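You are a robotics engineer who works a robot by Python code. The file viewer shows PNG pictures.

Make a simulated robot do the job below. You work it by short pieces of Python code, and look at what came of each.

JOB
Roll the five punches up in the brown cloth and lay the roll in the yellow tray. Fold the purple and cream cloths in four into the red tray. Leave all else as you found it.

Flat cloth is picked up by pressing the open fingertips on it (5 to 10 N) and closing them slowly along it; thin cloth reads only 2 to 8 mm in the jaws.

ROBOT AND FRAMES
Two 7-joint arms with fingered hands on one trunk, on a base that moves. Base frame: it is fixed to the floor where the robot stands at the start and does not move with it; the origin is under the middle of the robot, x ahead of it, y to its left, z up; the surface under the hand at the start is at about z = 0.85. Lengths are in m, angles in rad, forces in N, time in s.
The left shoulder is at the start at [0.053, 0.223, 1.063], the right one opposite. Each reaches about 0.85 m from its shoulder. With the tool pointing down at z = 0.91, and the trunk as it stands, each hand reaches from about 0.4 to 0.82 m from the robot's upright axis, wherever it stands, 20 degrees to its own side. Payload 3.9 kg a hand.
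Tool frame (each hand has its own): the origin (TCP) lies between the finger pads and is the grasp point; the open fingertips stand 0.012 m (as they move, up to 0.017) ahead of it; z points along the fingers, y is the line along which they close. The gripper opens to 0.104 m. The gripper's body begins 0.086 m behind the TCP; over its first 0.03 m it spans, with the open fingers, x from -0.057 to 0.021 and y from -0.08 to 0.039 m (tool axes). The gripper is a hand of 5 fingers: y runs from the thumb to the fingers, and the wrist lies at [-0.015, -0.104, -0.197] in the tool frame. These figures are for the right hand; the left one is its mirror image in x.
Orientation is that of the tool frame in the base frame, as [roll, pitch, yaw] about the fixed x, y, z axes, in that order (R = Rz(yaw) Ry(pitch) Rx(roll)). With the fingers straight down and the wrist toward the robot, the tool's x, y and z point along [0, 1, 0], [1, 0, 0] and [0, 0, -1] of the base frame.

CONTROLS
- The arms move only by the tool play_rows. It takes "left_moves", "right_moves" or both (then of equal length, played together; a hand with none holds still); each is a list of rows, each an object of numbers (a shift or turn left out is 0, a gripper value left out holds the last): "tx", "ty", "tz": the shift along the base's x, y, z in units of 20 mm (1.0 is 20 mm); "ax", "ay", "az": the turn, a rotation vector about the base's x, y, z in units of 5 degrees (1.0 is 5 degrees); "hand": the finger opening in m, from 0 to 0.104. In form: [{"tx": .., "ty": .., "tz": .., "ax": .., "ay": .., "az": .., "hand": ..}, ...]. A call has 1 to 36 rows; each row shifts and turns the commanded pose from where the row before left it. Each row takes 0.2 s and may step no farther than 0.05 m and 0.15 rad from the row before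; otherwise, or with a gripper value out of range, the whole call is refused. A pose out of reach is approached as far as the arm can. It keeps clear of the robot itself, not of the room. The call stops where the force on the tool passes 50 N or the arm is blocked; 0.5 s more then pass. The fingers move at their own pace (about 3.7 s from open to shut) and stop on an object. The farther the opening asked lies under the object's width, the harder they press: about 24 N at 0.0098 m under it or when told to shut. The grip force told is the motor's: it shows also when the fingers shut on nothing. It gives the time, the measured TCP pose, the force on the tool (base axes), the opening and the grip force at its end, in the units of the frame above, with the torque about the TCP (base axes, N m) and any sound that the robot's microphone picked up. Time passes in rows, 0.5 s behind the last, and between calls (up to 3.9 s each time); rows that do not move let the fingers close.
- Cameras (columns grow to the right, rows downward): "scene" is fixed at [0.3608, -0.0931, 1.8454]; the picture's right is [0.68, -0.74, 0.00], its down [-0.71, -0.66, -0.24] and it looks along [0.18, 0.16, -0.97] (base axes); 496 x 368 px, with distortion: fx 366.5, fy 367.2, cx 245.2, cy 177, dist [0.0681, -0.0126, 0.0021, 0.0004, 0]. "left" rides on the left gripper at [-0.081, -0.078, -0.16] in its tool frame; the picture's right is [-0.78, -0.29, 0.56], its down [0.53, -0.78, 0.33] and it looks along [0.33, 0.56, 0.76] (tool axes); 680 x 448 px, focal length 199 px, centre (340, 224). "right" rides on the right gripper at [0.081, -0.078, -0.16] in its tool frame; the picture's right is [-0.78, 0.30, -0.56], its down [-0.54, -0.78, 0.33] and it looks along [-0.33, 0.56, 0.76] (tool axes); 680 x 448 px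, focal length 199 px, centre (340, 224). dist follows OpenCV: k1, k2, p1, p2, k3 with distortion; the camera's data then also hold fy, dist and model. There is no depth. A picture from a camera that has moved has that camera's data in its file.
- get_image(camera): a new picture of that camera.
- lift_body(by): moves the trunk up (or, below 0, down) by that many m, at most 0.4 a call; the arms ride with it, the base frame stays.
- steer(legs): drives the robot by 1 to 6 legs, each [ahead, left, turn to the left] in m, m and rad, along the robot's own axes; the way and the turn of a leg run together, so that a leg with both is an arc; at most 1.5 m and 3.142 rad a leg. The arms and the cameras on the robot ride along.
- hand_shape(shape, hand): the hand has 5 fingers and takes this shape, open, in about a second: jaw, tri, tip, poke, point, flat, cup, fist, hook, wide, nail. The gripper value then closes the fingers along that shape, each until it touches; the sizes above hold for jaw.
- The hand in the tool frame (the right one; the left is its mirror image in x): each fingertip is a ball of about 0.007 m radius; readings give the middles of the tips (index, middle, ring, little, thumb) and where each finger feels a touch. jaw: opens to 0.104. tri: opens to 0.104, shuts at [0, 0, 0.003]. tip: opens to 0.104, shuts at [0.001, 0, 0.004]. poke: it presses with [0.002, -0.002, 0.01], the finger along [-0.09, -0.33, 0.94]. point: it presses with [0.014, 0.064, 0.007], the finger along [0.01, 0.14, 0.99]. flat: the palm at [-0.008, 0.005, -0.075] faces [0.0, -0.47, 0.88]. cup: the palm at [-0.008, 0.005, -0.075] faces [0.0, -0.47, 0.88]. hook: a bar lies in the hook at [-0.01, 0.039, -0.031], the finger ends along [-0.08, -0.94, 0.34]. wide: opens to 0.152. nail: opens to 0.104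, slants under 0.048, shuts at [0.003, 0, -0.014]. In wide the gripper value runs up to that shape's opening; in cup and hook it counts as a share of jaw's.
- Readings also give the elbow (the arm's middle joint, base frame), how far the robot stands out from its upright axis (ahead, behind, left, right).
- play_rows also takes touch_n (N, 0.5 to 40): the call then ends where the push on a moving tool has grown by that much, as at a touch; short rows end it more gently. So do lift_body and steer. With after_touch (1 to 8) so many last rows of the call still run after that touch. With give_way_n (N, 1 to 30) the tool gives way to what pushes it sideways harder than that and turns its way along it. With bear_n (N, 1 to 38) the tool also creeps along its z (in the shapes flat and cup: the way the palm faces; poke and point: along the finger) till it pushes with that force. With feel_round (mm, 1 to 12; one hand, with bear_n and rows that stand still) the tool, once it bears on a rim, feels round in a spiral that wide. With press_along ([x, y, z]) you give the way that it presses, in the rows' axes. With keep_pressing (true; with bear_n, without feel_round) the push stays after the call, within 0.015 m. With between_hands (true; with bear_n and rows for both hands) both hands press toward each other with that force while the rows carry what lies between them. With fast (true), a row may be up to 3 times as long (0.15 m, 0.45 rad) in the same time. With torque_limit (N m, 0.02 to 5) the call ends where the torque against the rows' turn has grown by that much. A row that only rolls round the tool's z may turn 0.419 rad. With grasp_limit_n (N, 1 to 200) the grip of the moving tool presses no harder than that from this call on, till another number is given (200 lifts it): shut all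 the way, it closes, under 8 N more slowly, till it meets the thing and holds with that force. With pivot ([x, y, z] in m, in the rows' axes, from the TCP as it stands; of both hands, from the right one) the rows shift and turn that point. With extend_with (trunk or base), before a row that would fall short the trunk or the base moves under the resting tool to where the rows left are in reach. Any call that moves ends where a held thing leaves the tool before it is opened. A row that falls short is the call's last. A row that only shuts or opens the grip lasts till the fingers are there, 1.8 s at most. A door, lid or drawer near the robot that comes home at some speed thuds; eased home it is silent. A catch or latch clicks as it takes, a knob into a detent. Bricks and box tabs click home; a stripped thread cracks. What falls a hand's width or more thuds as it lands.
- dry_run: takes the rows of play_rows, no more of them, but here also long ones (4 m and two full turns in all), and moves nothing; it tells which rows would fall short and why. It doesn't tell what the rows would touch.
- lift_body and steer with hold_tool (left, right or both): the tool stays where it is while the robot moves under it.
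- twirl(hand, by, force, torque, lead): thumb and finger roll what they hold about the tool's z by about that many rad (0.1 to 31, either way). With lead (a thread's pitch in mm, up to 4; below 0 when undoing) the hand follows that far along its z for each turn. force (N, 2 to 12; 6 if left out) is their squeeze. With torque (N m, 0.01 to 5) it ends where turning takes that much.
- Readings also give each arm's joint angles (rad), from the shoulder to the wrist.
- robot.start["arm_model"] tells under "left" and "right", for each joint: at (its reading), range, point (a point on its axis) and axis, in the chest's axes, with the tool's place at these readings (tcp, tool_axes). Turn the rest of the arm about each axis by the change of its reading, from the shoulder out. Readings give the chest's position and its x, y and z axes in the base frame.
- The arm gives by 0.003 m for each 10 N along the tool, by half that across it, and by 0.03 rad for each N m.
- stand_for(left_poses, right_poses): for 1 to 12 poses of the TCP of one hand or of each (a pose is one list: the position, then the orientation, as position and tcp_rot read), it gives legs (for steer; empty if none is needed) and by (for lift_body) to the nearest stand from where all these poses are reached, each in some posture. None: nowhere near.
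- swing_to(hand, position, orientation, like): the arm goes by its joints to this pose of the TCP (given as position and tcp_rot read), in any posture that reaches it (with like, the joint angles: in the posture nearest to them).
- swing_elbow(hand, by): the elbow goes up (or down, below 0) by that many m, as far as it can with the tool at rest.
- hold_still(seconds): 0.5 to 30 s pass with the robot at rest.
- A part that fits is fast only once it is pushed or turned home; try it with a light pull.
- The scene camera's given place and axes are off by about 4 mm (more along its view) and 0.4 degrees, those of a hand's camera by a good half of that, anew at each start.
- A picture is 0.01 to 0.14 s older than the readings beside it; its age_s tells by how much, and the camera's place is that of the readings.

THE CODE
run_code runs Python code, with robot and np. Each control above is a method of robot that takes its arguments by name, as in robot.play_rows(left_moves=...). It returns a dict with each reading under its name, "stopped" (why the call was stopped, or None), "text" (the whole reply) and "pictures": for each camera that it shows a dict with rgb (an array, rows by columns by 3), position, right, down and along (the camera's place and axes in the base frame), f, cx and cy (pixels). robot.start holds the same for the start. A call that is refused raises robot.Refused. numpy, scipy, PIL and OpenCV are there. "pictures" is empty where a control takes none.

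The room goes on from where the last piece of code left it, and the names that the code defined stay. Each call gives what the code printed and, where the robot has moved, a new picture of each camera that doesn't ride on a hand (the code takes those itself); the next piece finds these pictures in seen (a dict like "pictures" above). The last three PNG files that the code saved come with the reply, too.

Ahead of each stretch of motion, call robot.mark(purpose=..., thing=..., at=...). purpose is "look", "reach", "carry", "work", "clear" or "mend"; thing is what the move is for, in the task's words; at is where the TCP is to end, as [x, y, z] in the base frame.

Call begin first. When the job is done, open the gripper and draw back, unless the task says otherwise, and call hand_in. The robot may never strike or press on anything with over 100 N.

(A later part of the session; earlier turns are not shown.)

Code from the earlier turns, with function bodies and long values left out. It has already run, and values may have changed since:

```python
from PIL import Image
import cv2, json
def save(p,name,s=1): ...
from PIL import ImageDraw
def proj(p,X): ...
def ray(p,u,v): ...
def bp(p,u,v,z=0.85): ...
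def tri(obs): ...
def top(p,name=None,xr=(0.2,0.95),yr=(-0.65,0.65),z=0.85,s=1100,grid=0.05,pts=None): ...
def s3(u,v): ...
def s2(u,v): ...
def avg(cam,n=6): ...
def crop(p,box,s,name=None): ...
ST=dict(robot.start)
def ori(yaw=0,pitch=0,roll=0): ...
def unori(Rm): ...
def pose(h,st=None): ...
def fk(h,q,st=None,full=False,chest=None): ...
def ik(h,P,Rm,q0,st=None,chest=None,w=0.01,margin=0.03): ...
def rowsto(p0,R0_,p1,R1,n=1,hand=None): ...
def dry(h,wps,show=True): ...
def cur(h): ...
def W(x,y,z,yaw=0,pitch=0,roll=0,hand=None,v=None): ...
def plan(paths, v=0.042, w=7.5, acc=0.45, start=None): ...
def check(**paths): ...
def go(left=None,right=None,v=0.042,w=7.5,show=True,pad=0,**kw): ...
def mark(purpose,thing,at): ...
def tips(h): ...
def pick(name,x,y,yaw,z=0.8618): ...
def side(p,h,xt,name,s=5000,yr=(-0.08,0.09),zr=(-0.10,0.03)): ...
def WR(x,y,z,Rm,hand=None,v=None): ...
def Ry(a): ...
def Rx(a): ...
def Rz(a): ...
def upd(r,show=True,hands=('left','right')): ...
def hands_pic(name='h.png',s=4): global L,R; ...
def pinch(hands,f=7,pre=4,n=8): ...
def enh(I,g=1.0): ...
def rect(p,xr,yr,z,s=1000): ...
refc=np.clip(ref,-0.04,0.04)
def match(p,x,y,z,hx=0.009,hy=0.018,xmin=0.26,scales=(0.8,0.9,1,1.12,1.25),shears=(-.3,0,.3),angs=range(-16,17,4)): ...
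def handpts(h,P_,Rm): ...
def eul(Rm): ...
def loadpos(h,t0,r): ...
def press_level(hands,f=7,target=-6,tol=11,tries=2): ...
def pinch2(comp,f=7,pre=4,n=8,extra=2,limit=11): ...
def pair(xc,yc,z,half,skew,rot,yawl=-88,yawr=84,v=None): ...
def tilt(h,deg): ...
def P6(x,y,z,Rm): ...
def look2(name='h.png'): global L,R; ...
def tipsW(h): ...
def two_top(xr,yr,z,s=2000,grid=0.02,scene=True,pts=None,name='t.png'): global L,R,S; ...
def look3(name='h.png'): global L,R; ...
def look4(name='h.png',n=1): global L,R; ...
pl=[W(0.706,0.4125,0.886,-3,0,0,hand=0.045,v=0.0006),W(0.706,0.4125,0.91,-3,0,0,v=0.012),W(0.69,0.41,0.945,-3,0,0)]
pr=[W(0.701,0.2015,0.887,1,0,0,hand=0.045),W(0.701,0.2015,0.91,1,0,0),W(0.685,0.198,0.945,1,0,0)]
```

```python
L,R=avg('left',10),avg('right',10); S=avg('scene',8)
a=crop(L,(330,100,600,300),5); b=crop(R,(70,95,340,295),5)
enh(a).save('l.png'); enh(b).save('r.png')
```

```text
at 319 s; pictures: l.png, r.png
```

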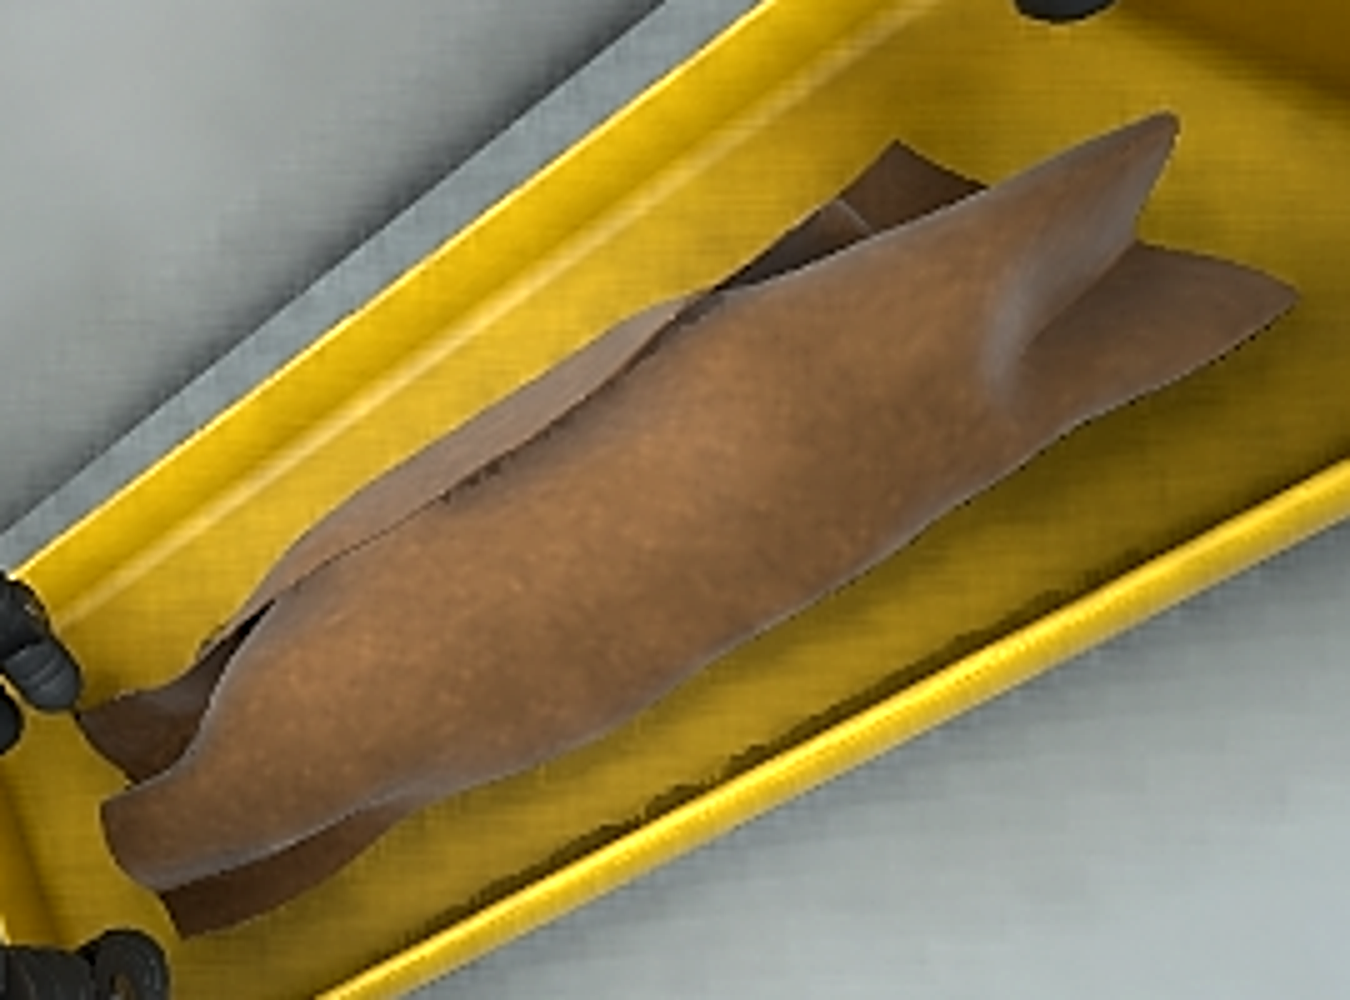

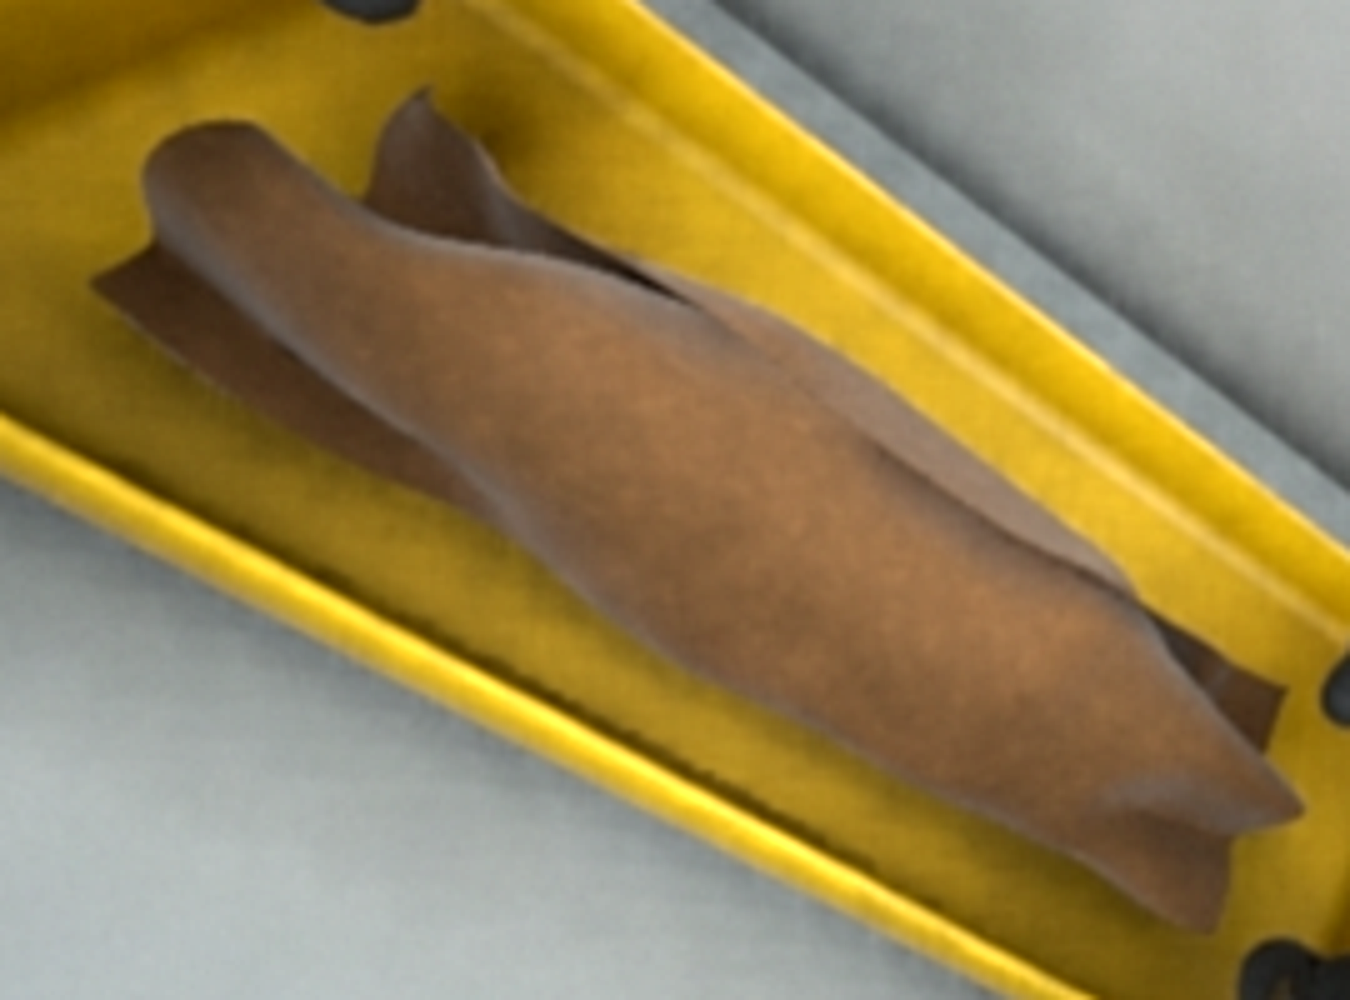

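```python
def sweep(A,B,xr,yr,zs,win=(9,21),s=1000,dxs=(-0.004,-0.003,-0.002,-0.001,0,0.001)):
    best=None
    for dx in dxs:
        C=[]
        for z in zs:
            a=np.clip(rect(A,(xr[0]+dx,xr[1]+dx+1e-6),yr,z,s),-0.03,0.03); b=np.clip(rect(B,(xr[0],xr[1]+1e-6),yr,z,s),-0.03,0.03)
            a=cv2.GaussianBlur(a,(0,0),0.8)
            f=lambda m: cv2.blur(m,(win[1],win[0]))
            C.append((f(a*b)-f(a)*f(b))/np.sqrt((f(a*a)-f(a)**2)*(f(b*b)-f(b)**2)+1e-12))
        C=np.array(C); best=C if best is None else np.maximum(best,C)
    return best
zs=np.arange(0.852,0.905,0.001)
C=sweep(L,R,(0.67,0.77),(0.26,0.36),zs)
Cm=C[:,:,20:80].mean(2)
im=np.clip(Cm[::-1,::-1]/Cm.max(),0,1)
I=Image.fromarray((im*255).astype(np.uint8)).resize((1000,530),Image.NEAREST).convert('RGB'); d=ImageDraw.Draw(I)
for x in np.arange(0.67,0.77,0.01): d.text(((x-0.67)*10000,2),'%.2f'%x,fill=(0,255,255))
for z in np.arange(0.86,0.905,0.01): d.text((2,(0.905-z)*10000),'%.2f'%z,fill=(0,255,255))
I.save('t.png')
for nm,l,rr in [('tail R corner',(897,142),(1285,688)),('tail L corner',(78,712),(428,90)),('near R',(1297,295),(1212,935)),('near L',(183,937),(92,285)),('ridge R',(1172,113),(1303,810)),('cross R',(712,292),(1135,598))]:
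    print(nm,tri([(L,330+l[0]/5,100+l[1]/5),(R,70+rr[0]/5,95+rr[1]/5)]))
```

```text
tail R corner (array([0.76637445, 0.18127163, 0.84491388]), [array([-0.7, -1.1]), array([-0.6,  0.8])])
tail L corner (array([0.7705099 , 0.44092893, 0.84388026]), [array([-0.6, -1.1]), array([-1.3,  1.1])])
near R (array([0.68454474, 0.17339474, 0.8495452 ]), [array([-1.3, -1.4]), array([-0.8,  1.1])])
near L (array([0.69057462, 0.43952728, 0.84363524]), [array([-0.5, -1.1]), array([-1.6,  1. ])])
ridge R (array([0.71553847, 0.17582091, 0.88070722]), [array([-1. , -1.4]), array([-0.7,  1. ])])
cross R (array([0.75069378, 0.2396255 , 0.86436672]), [array([-0.8, -1.3]), array([-0.9,  1. ])])
at 319 s; pictures: t.png
```

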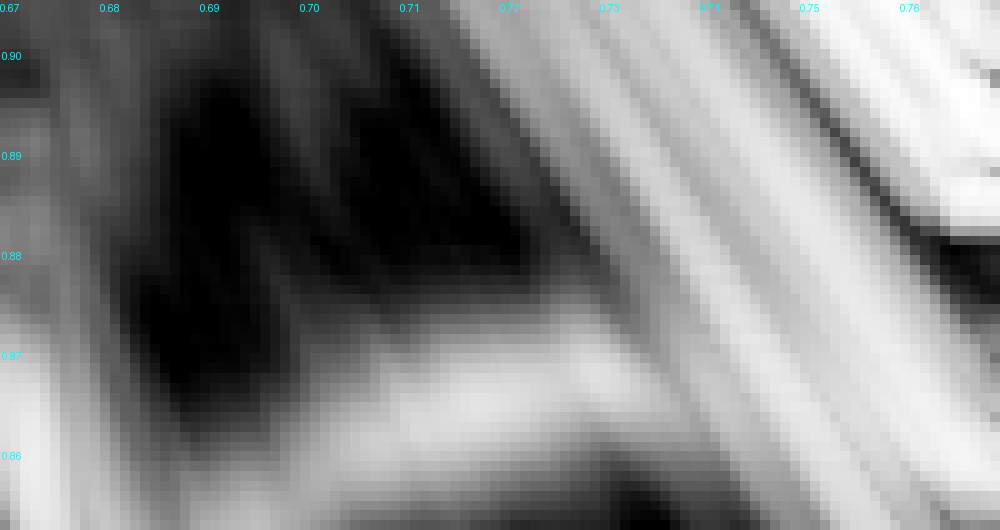

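```python
mark('work','roll of brown cloth',[0.69,0.41,0.945])
r=robot.hand_shape(shape='point',hand='left'); upd(r,hands=['left']); print(ST['left_fingertips'])
L=avg('left',3); save(L,'l.png',2)
top(L,'t.png',(0.70,0.80),(0.17,0.45),0.862,5000,0.01)
```

```text
t=320.5 left [0.6899 0.4096 0.9455] [-3.2 -0.2 -0.4] F [0.2, -0.1, -0.4] gap 0.0 grip 0.1 []
[[-0.0142, 0.0636, 0.0003], [0.01, -0.0077, -0.0559], [0.0246, -0.0105, -0.0592], [0.0385, -0.0105, -0.0596], [-0.0174, 0.0338, -0.0268]]
at 320 s; pictures: scene, l.png, t.png
```

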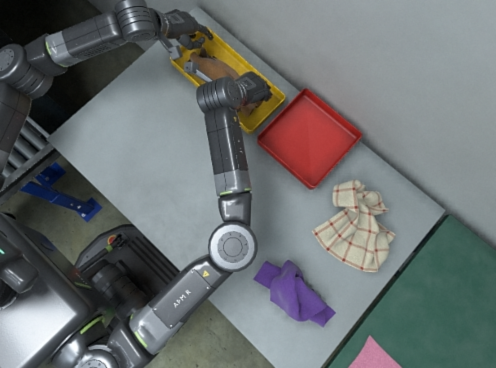

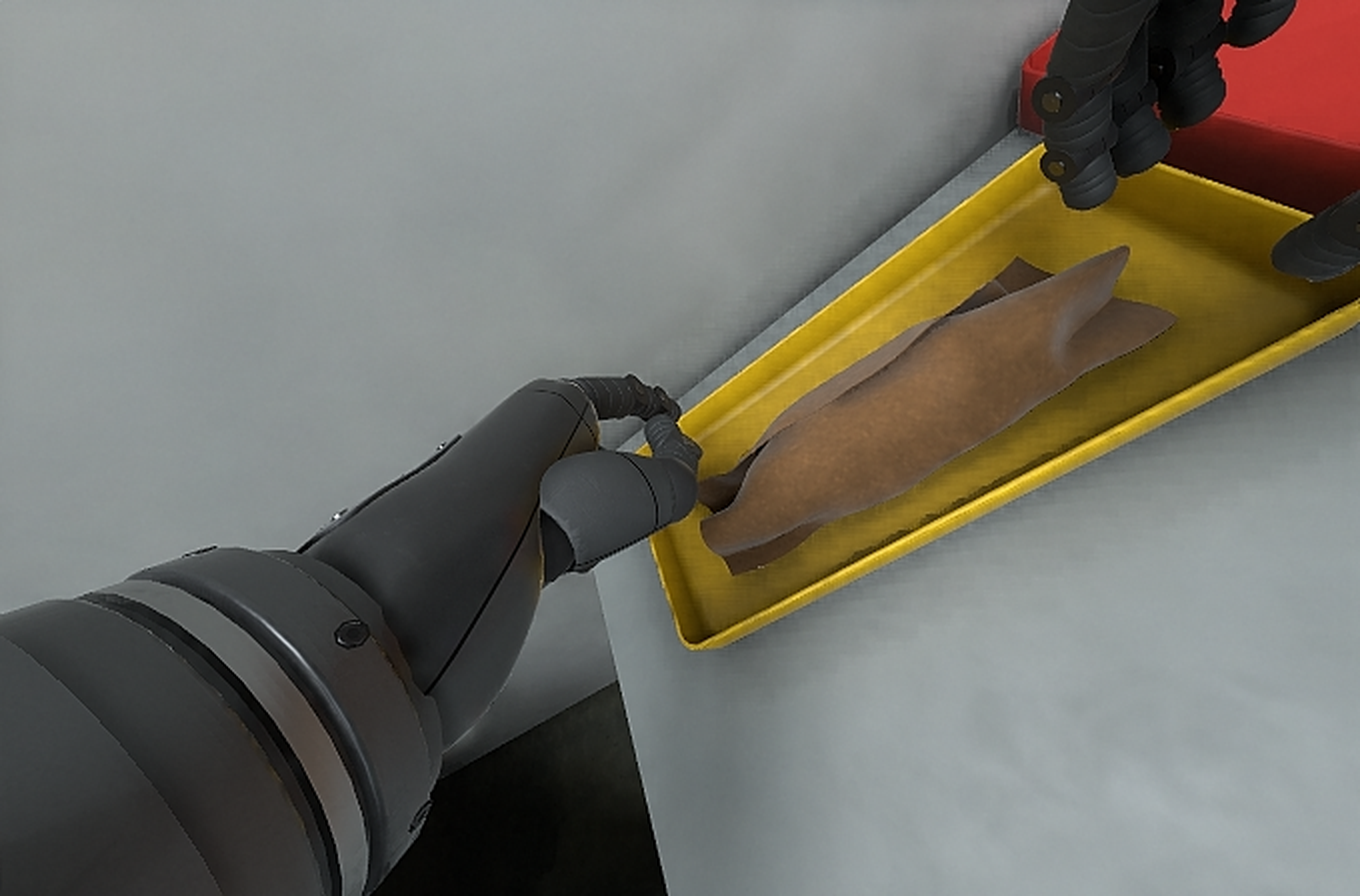

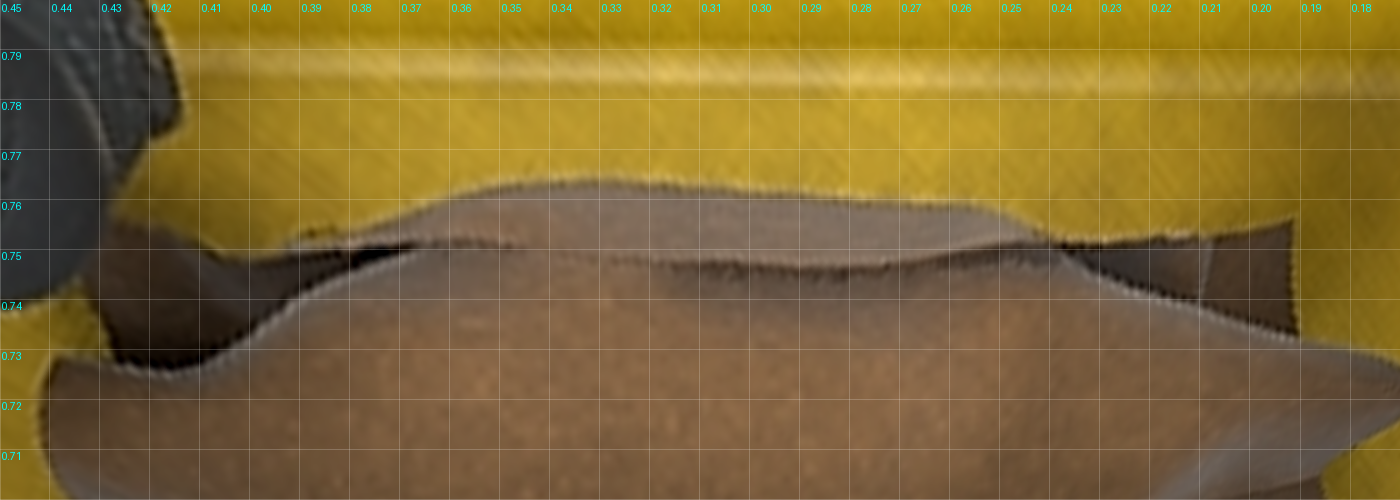

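```python
IT=np.array([-0.0142,0.0636,0.0003])
def WI(x,y,z,yaw=0,pitch=0,roll=0,v=None):
    p=np.array([x,y,z])-ori(yaw,pitch,roll)@IT
    return W(*p,yaw,pitch,roll,v=v)
def itip():
    P_,Rm=pose('left'); return np.round(P_+Rm@np.array(ST['left_fingertips'][0]),4)
pl=[WI(0.752,0.33,0.935,-3),WI(0.749,0.215,0.905,-3),WI(0.749,0.201,0.875,-3,v=0.02)]
pr=[W(0.60,0.09,0.96,-3,0,0),W(0.50,-0.02,0.975,-15,0,0),W(0.485,-0.04,0.975,-18,0,0)]
if check(left=pl,right=pr):
    mark('work','roll of brown cloth',list(pl[-1]['p'][:3]))
    r=go(pl,pr)
    r=go([WI(0.749,0.201,0.8605,-3,v=0.005)],touch_n=3); print(itip())
    if itip()[2]<0.866:
        r=robot.play_rows(left_moves=[{},{}]+[dict(tx=0.25) for i in range(5)],bear_n=3); upd(r,hands=['left']); print(itip())
    L=avg('left',3); S=avg('scene',4); R=avg('right',3)
    enh(crop(L,(230,130,470,330),5)).save('l.png'); crop(S,(160,15,300,145),7,'s.png'); save(R,'r.png',2)
```

```text
11 rows: every row is in reach
 t=323.9 left [0.686  0.2189 0.8761] [-2.7  0.2  0. ] F [0.3, 0.1, 0.0] gap 0.096 grip 0.1 []
 t=323.9 right [ 0.4849 -0.0396  0.9753] [-18.2  -0.2   0.3] F [0.0, 0.2, 0.0] gap 0.0441 grip 0.0 []
 t=325.2 left [0.6866 0.218  0.8604] [-3.3 -0.4  0.1] F [0.1, 0.3, 0.1] gap 0.096 grip 0.0 []
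[0.7485 0.2004 0.8617]
 t=327.1 left [0.7123 0.219  0.8592] [-3.2 -0.4  0.1] F [-0.1, 0.0, 0.0] gap 0.096 grip 0.1 []
[0.7751 0.2021 0.8602]
at 327 s; pictures: scene, l.png, s.png, r.png
```

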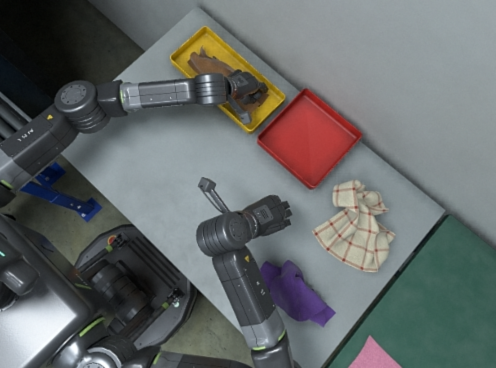

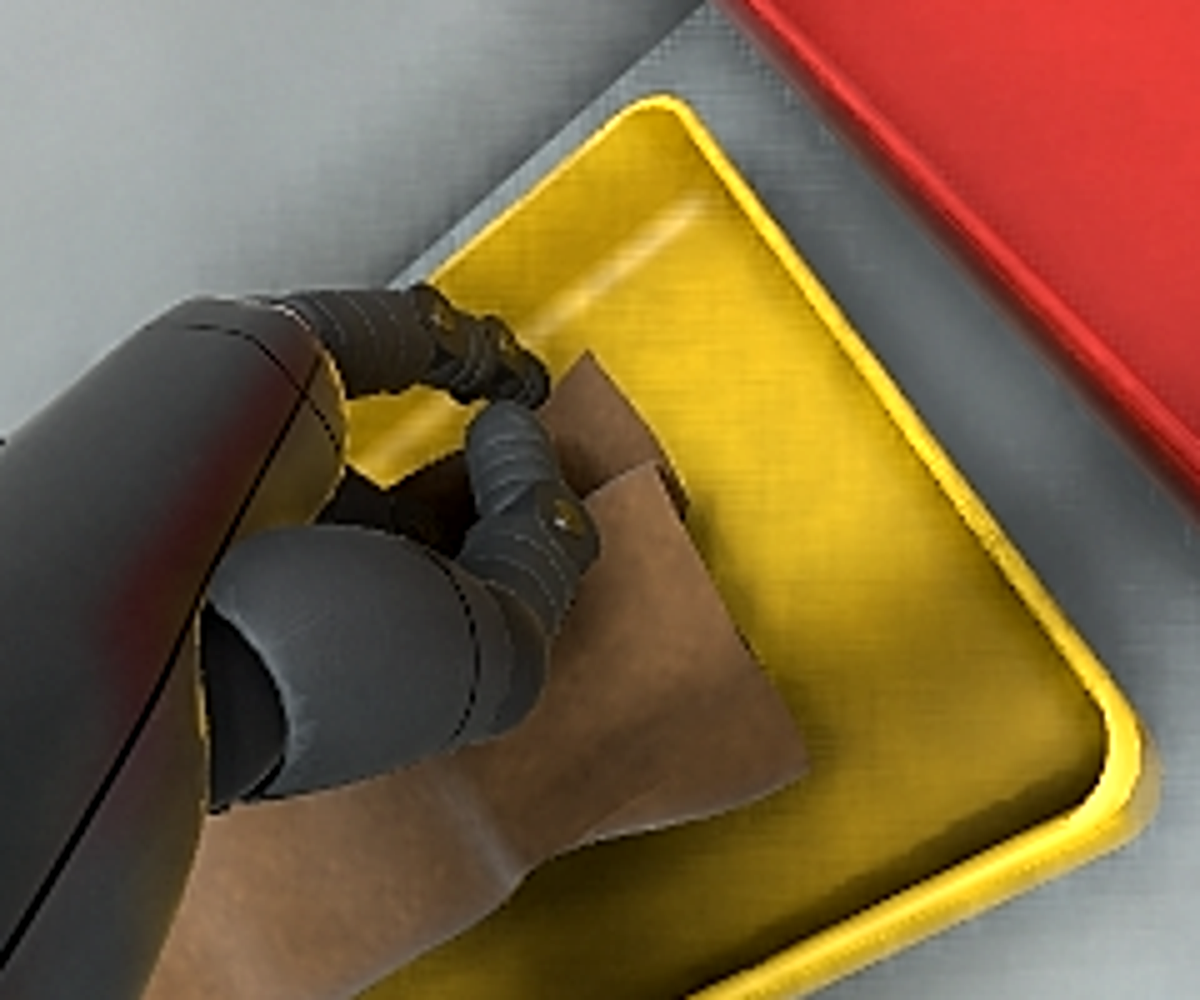

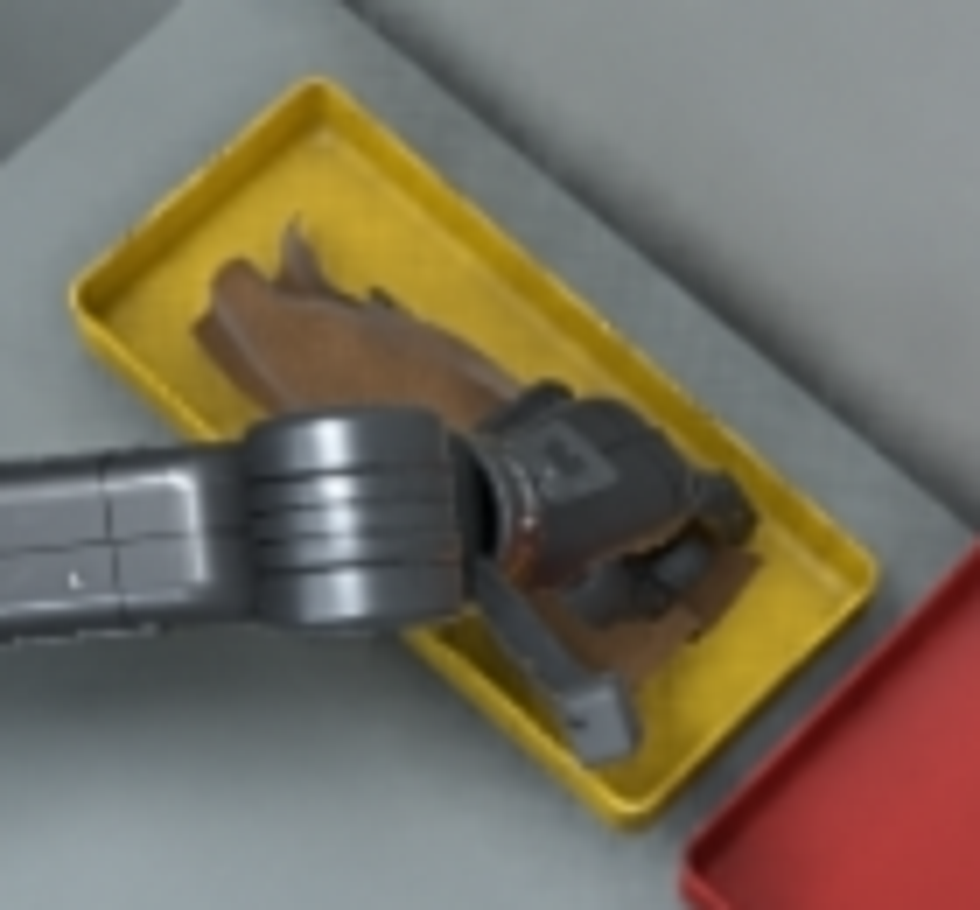

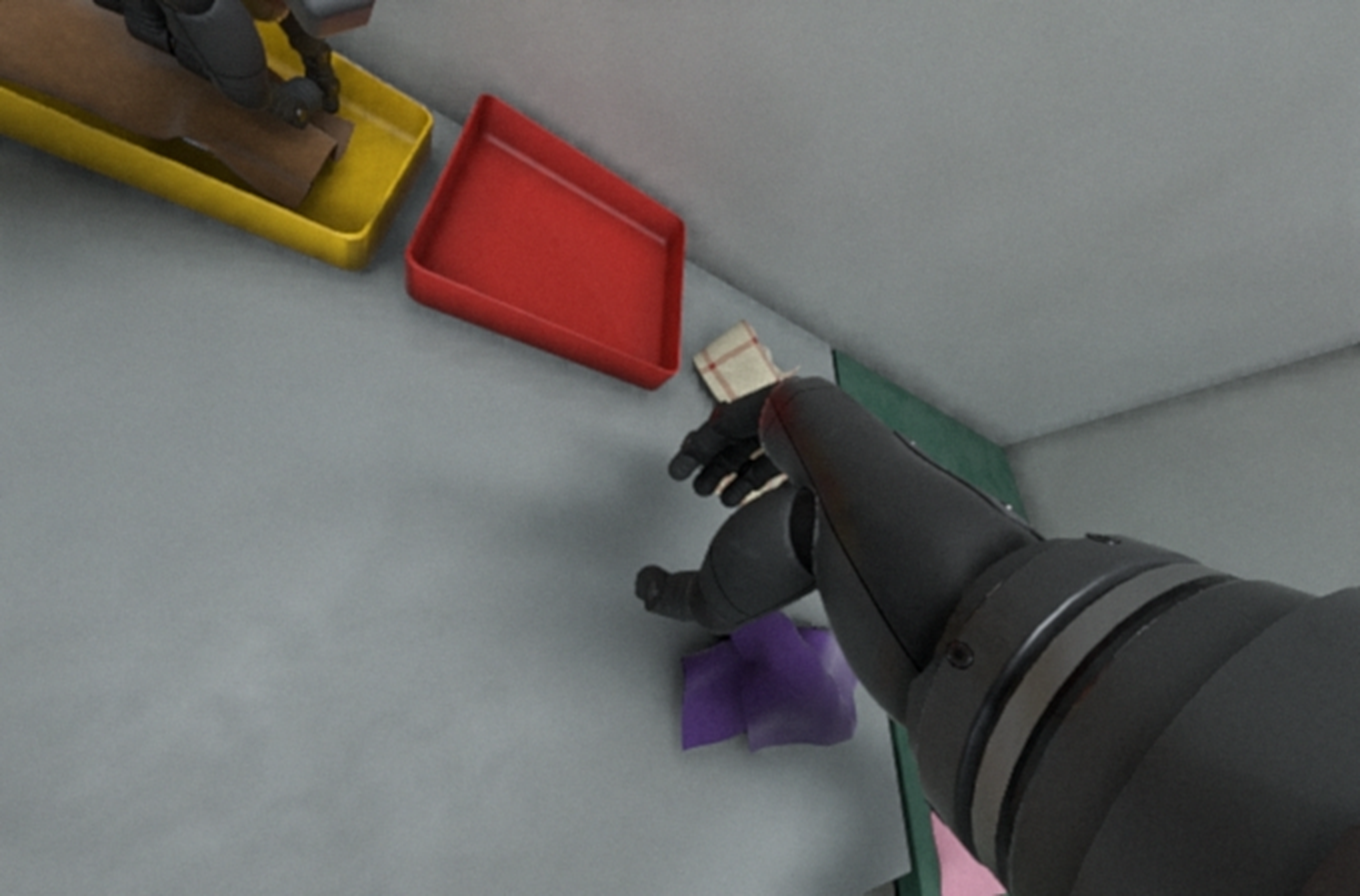

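```python
L=avg('left',6); R=avg('right',6)
ims=[top(p,None,(0.66,0.81),(0.16,0.46),0.860,4500,0.01,pts=[itip()]) for p in (L,R)]
I=Image.new('RGB',(ims[0].width,ims[0].height*2)); I.paste(enh(ims[0]),(0,0)); I.paste(enh(ims[1]),(0,ims[0].height)); I.save('t.png')
print(ST['text'][:600])
```

```text
clock: 327.1
left_position: [0.7123, 0.219, 0.8592]
left_tcp_rot: [3.135, -0.002, 1.515]
left_wrist_force: [-0.1, 0.0, 0.0]
left_torque: [0.01, -0.02, -0.02]
left_finger_gap: 0.096
left_gripper_force: 0.1
left_shape: point
left_fingertips: [[-0.0134, 0.0637, -0.0006], [0.0101, -0.0068, -0.0572], [0.0258, -0.0098, -0.0632], [0.0371, -0.0098, -0.0664], [-0.0172, 0.0306, -0.0273]]
left_joint angles: [1.585, 0.099, -1.286, 0.922, 0.85, -1.215, 0.777]
left_elbow: [0.378, 0.439, 1.024]
right_position: [0.4853, -0.0398, 0.9749]
right_tcp_rot: [3.138, -0.005, 1.253]
right_wrist_force: [-0.3, 0.3, 0.0]
at 327 s; pictures: t.png
```

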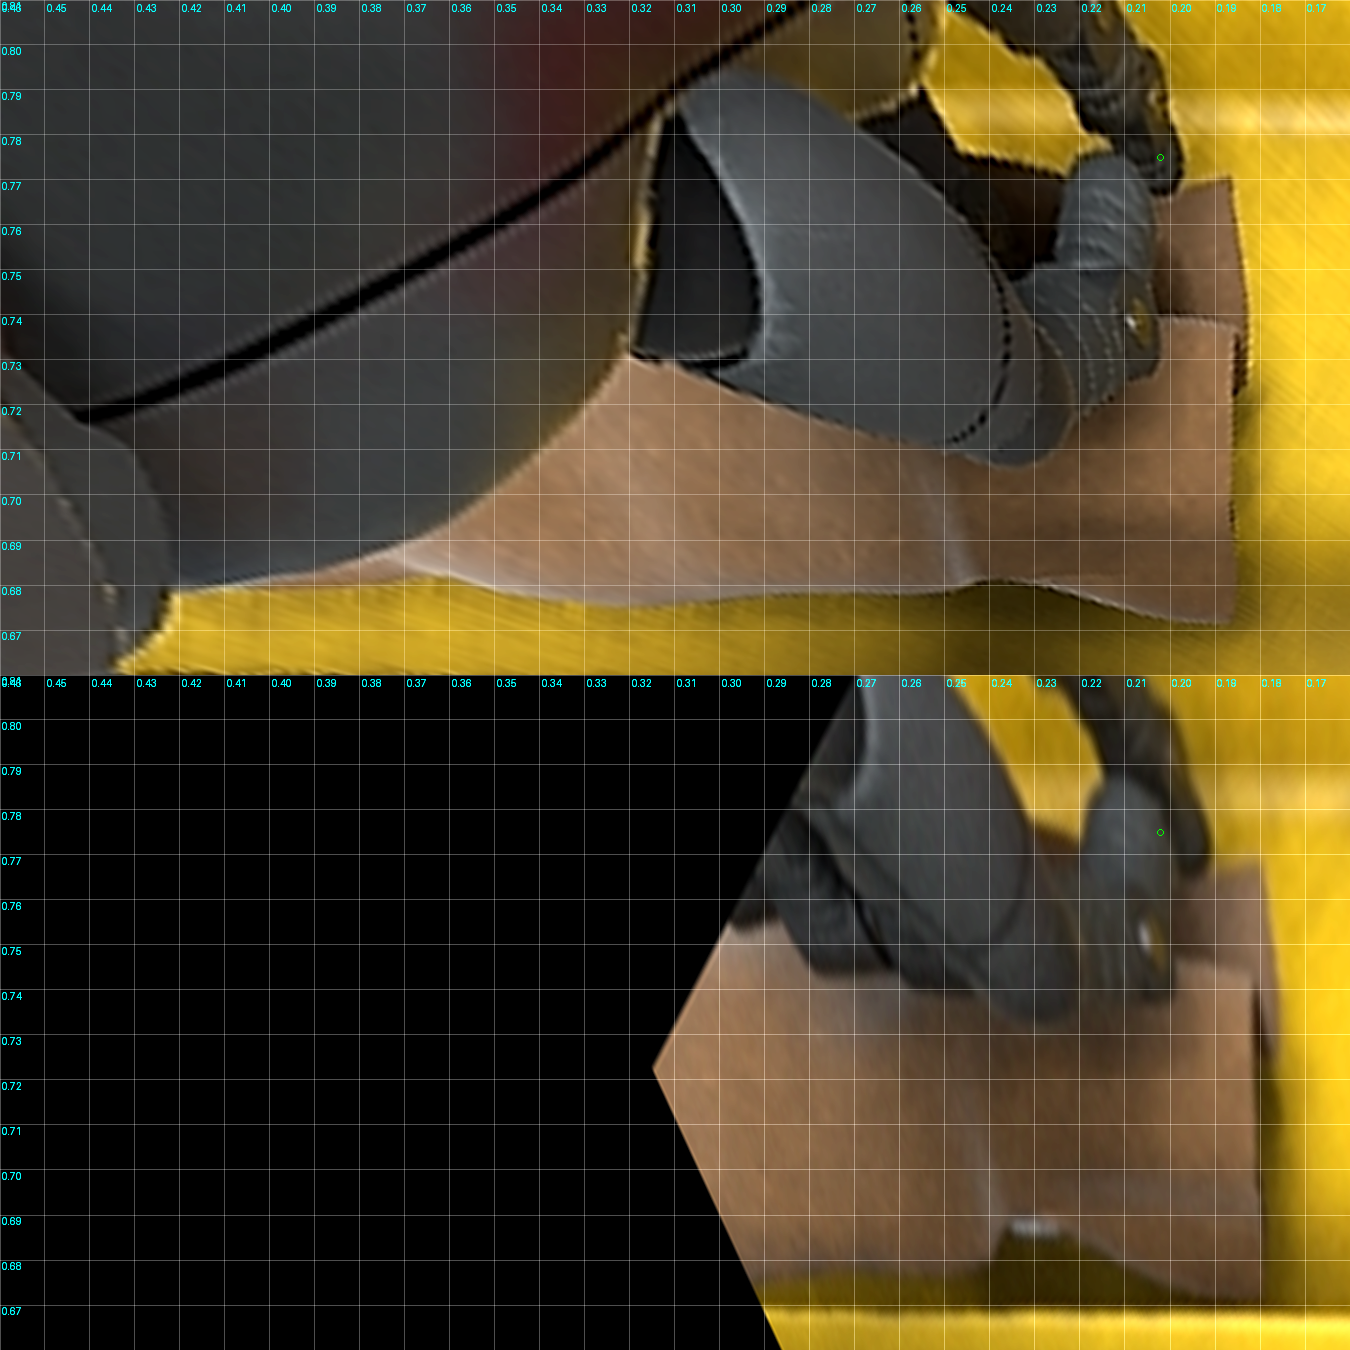

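```python
pl=[WI(0.772,0.203,0.873,-3,v=0.01),WI(0.760,0.212,0.872,-3,v=0.01),WI(0.761,0.225,0.8645,-3,v=0.01),WI(0.766,0.245,0.8645,-3,v=0.012),WI(0.769,0.27,0.8645,-3,v=0.015),WI(0.772,0.35,0.8645,-3,v=0.015),WI(0.770,0.385,0.866,-3,v=0.015),WI(0.762,0.405,0.90,-3,v=0.02)]
mark('work','roll of brown cloth',list(pl[-1]['p'][:3]))
r=go(pl,touch_n=5); print(itip())
L=avg('left',4); S=avg('scene',4)
enh(crop(L,(290,100,600,340),4)).save('l.png'); crop(S,(160,15,300,145),7,'s.png')
enh(top(L,None,(0.64,0.81),(0.15,0.46),0.860,4500,0.01,pts=[itip()])).save('t.png')
```

```text
t=338.1 left [0.6984 0.4212 0.9007] [-3.2  0.1 -0.2] F [0.4, 0.0, 0.0] gap 0.096 grip 0.1 []
[0.7597 0.4055 0.9004]
at 338 s; pictures: scene, l.png, s.png, t.png
```

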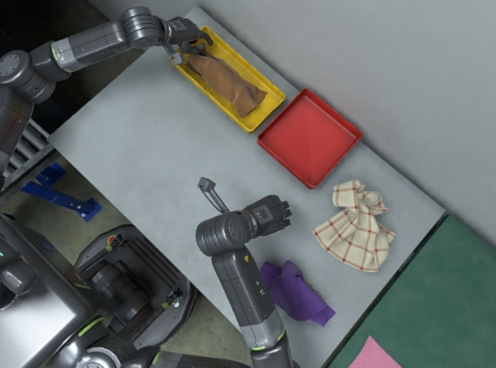

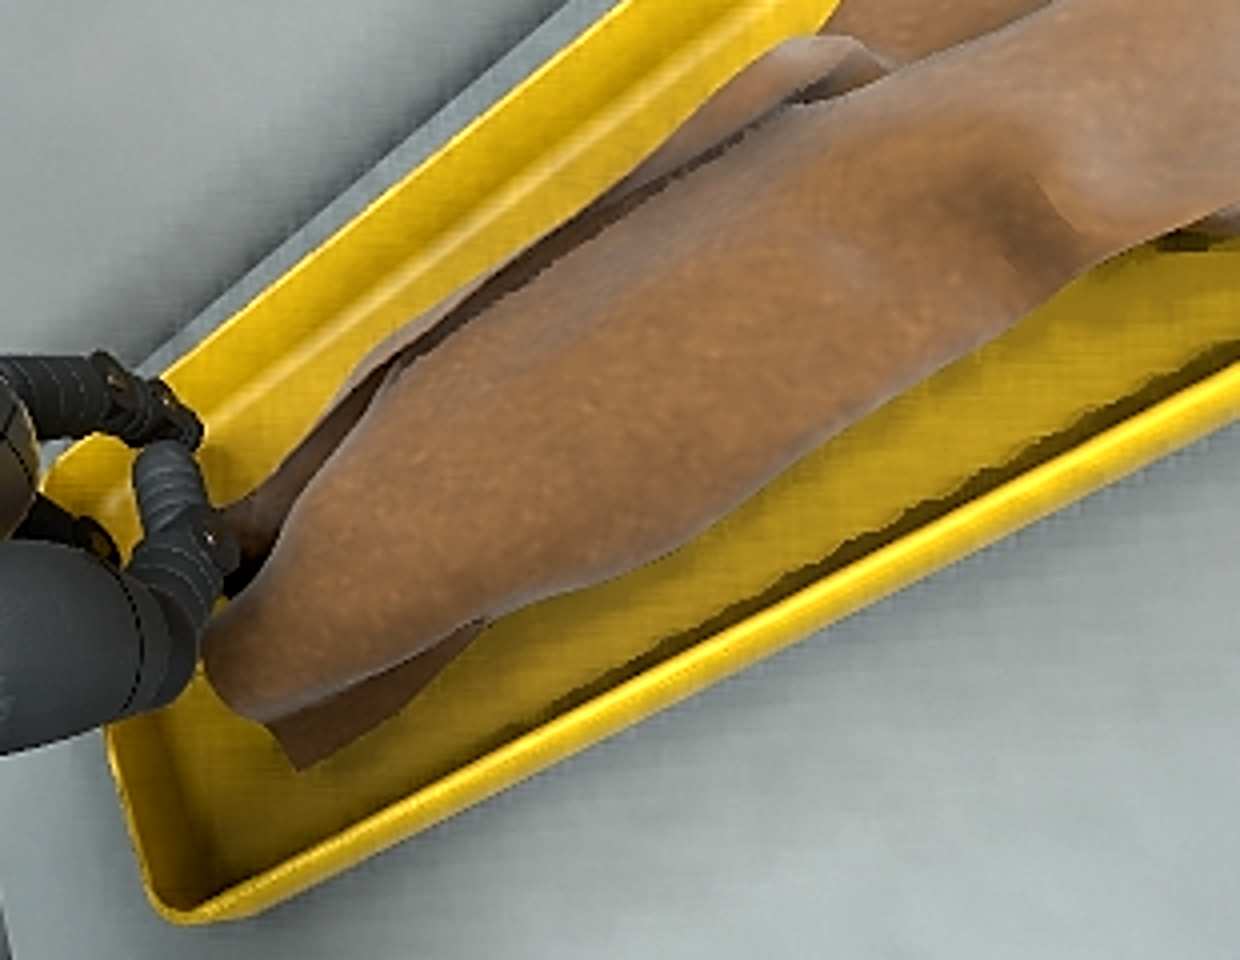

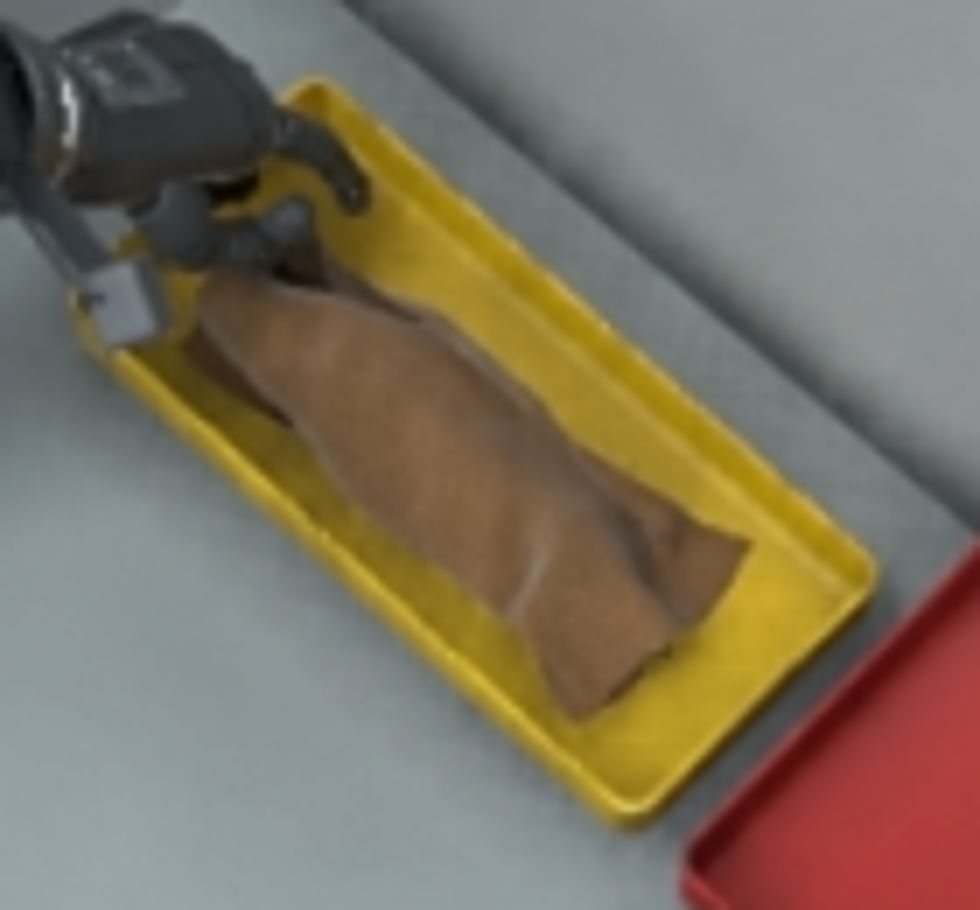

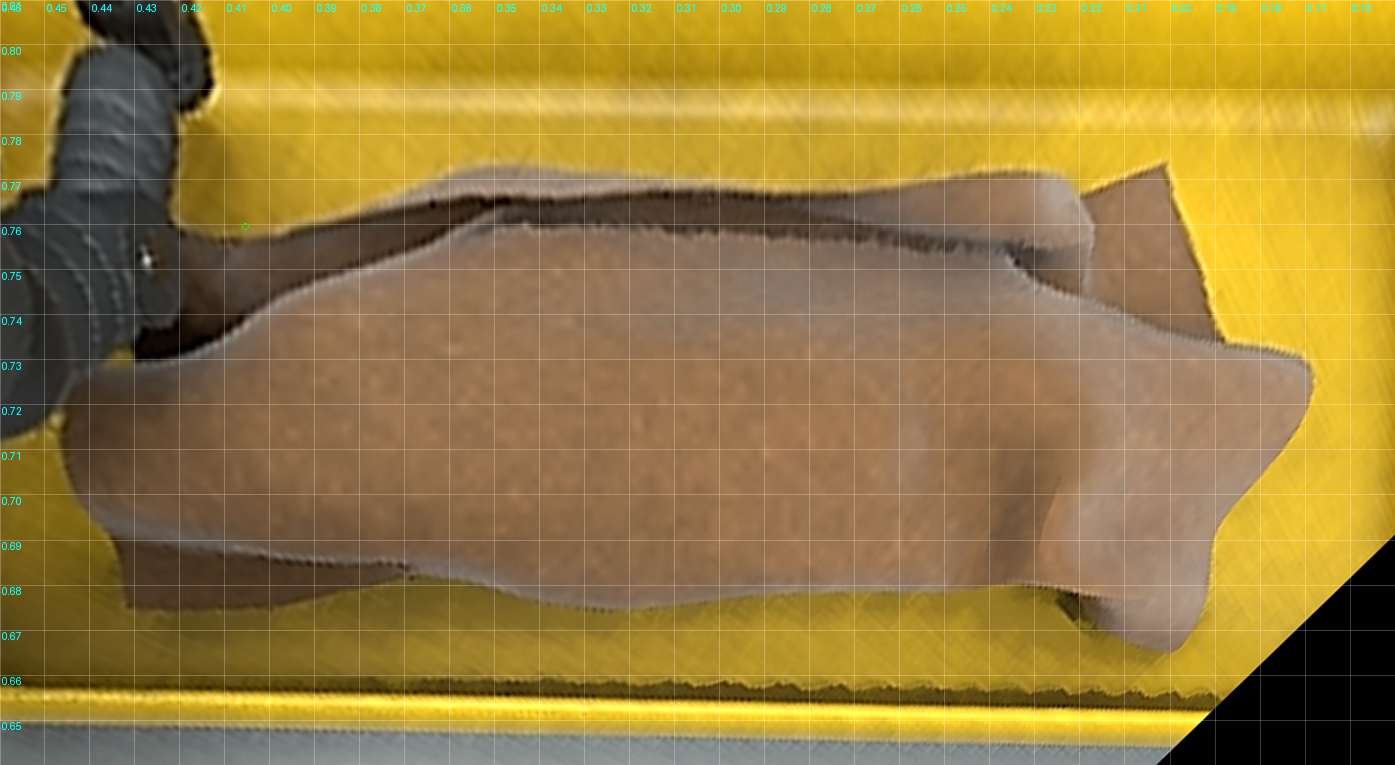

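```python
L=avg('left',10)
for x in (0.695,0.708,0.72,0.735):
    for y in (0.30,0.335):
        print(x,y,match(L,x,y,0.871))
```

```text
0.695 0.3 [(0.45, 1, -8, 1.12, 0, 0.597, 0.252), (0.44, 1, 4, 1.25, 0, 0.484, 0.247)]
0.695 0.335 [(0.49, 1, -12, 0.9, 0, 0.606, 0.133), (0.49, 1, -16, 1.25, 0, 0.298, 0.065)]
0.708 0.3 [(0.49, 1, 4, 1.25, -0.3, 0.544, 0.226), (0.47, 1, 0, 0.9, -0.3, 0.397, 0.152)]
0.708 0.335 [(0.45, 1, 12, 1.12, 0, 0.446, 0.033), (0.45, 1, 8, 1.12, 0, 0.403, 0.155)]
0.72 0.3 [(0.49, 1, -16, 1.25, -0.3, 0.506, 0.244), (0.46, 0, -4, 0.9, 0, 0.485, 0.013)]
0.72 0.335 [(0.46, 1, 12, 1.25, 0.3, 0.58, 0.141), (0.46, 1, 12, 1, 0, 0.583, 0.069)]
0.735 0.3 [(0.66, 1, -8, 0.8, 0, 0.62, 0.256), (0.64, 1, 8, 0.8, 0, 0.619, 0.025)]
0.735 0.335 [(0.54, 0, -16, 0.8, -0.3, 0.269, 0.147), (0.53, 1, -16, 0.8, -0.3, 0.62, 0.259)]
at 338 s; pictures: none, as the robot has not moved
```

```python
def match2(p,x,y,z,hx,hy,xlo=0.27,xhi=0.45,scales=(0.9,0.95,1,1.05,1.1),shears=(-.2,-.1,0,.1,.2),angs=range(-10,11,2),sy=(0.95,1,1.05)):
    n=60
    big=np.clip(rect(p,(x-0.06,x+0.0600001),(y-0.06,y+0.0600001),z),-0.03,0.03); best=[]
    rr=refc[int((0.63-xhi)*1000):int((0.63-xlo)*1000)]
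    for sc in scales:
      for s2 in sy:
       for sh in shears:
        for a in angs:
            A=cv2.getRotationMatrix2D((0,0),a,1)[:,:2]@np.array([[s2,sh],[0,sc]]); c0=np.array([59.5,59.5])
            t=cv2.warpAffine(big,np.c_[A,c0-A@c0],big.shape[::-1])
            t=t[int(n-hx*1000):int(n+hx*1000),int(n-hy*1000):int(n+hy*1000)][::-1].copy()
            c=cv2.matchTemplate(rr,t,cv2.TM_CCOEFF_NORMED); i,j=np.unravel_index(c.argmax(),c.shape)
            best.append((round(float(c.max()),2),a,sc,s2,sh,round(float(xhi-(i+hx*1000)/1000),3),round(float(0.28-(j+hy*1000)/1000),3)))
    return sorted(best)[::-1][:3]
for x,y in [(0.705,0.32),(0.72,0.32),(0.712,0.36),(0.712,0.29)]:
    print(x,y,match2(L,x,y,0.872,0.014,0.028))
```

```text
0.705 0.32 [(0.33, -6, 1.1, 1.05, 0.2, 0.298, 0.201), (0.33, -6, 1.1, 1.05, 0.1, 0.299, 0.2), (0.33, -6, 1.05, 1.05, 0.1, 0.299, 0.2)]
0.72 0.32 [(0.31, 4, 1.05, 1.05, 0, 0.422, 0.125), (0.31, 4, 1, 1.05, 0, 0.422, 0.125), (0.3, 6, 1.05, 1, -0.2, 0.333, 0.07)]
0.712 0.36 [(0.38, 6, 0.95, 1, 0.2, 0.434, 0.021), (0.37, 6, 1, 1, 0.2, 0.434, 0.021), (0.37, 4, 0.95, 1.05, 0.2, 0.434, 0.021)]
0.712 0.29 [(0.32, 10, 1.1, 1.05, 0.2, 0.361, 0.201), (0.32, 10, 1.05, 1.05, 0.2, 0.361, 0.201), (0.31, 10, 1, 1.05, 0.2, 0.362, 0.201)]
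at 338 s; pictures: none, as the robot has not moved
```

```python
pl=[WI(0.71,0.35,0.92,-2,10),WI(0.668,0.308,0.90,-1,20),WI(0.666,0.305,0.872,-1,20,v=0.02)]
if check(left=pl+[WI(0.666,0.305,0.858,-1,20),WI(0.705,0.305,0.858,-1,20),WI(0.775,0.305,0.885,-1,0)]):
    mark('work','roll of brown cloth',list(WI(0.705,0.305,0.859,-1,20)['p'][:3]))
    r=go(pl)
    r=go([WI(0.666,0.305,0.857,-1,20,v=0.004)],touch_n=2); print(itip(),[np.round(q,3) for q in tipsW('left')])
    L=avg('left',4); S=avg('scene',4)
    enh(crop(L,(230,100,560,360),4)).save('l.png'); crop(S,(160,15,300,145),7,'s.png')
```

```text
12 rows: every row is in reach
 t=339.9 left [0.6066 0.32   0.8936] [-0.8 20.1  0.4] F [0.3, 0.0, -0.1] gap 0.096 grip 0.1 []
STOPPED: stopped in row 4 (left hand): the force on the tool changed by as much as was asked; the commanded pose now lies on the row's line, as far along as the tool got
 t=341.5 left [0.607  0.3215 0.8821] [-0.8 19.9  0.3] F [-0.2, 0.7, 0.7] gap 0.0 grip 0.1 [('left_touch', [[-0.0106, 0.069, 0.0045], None, None, None, None])]
[0.6657 0.3069 0.8614] [array([0.666, 0.307, 0.861]), array([0.62 , 0.331, 0.938]), array([0.62 , 0.347, 0.945]), array([0.621, 0.358, 0.948]), array([0.645, 0.304, 0.897])]
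at 341 s; pictures: scene, l.png, s.png
```

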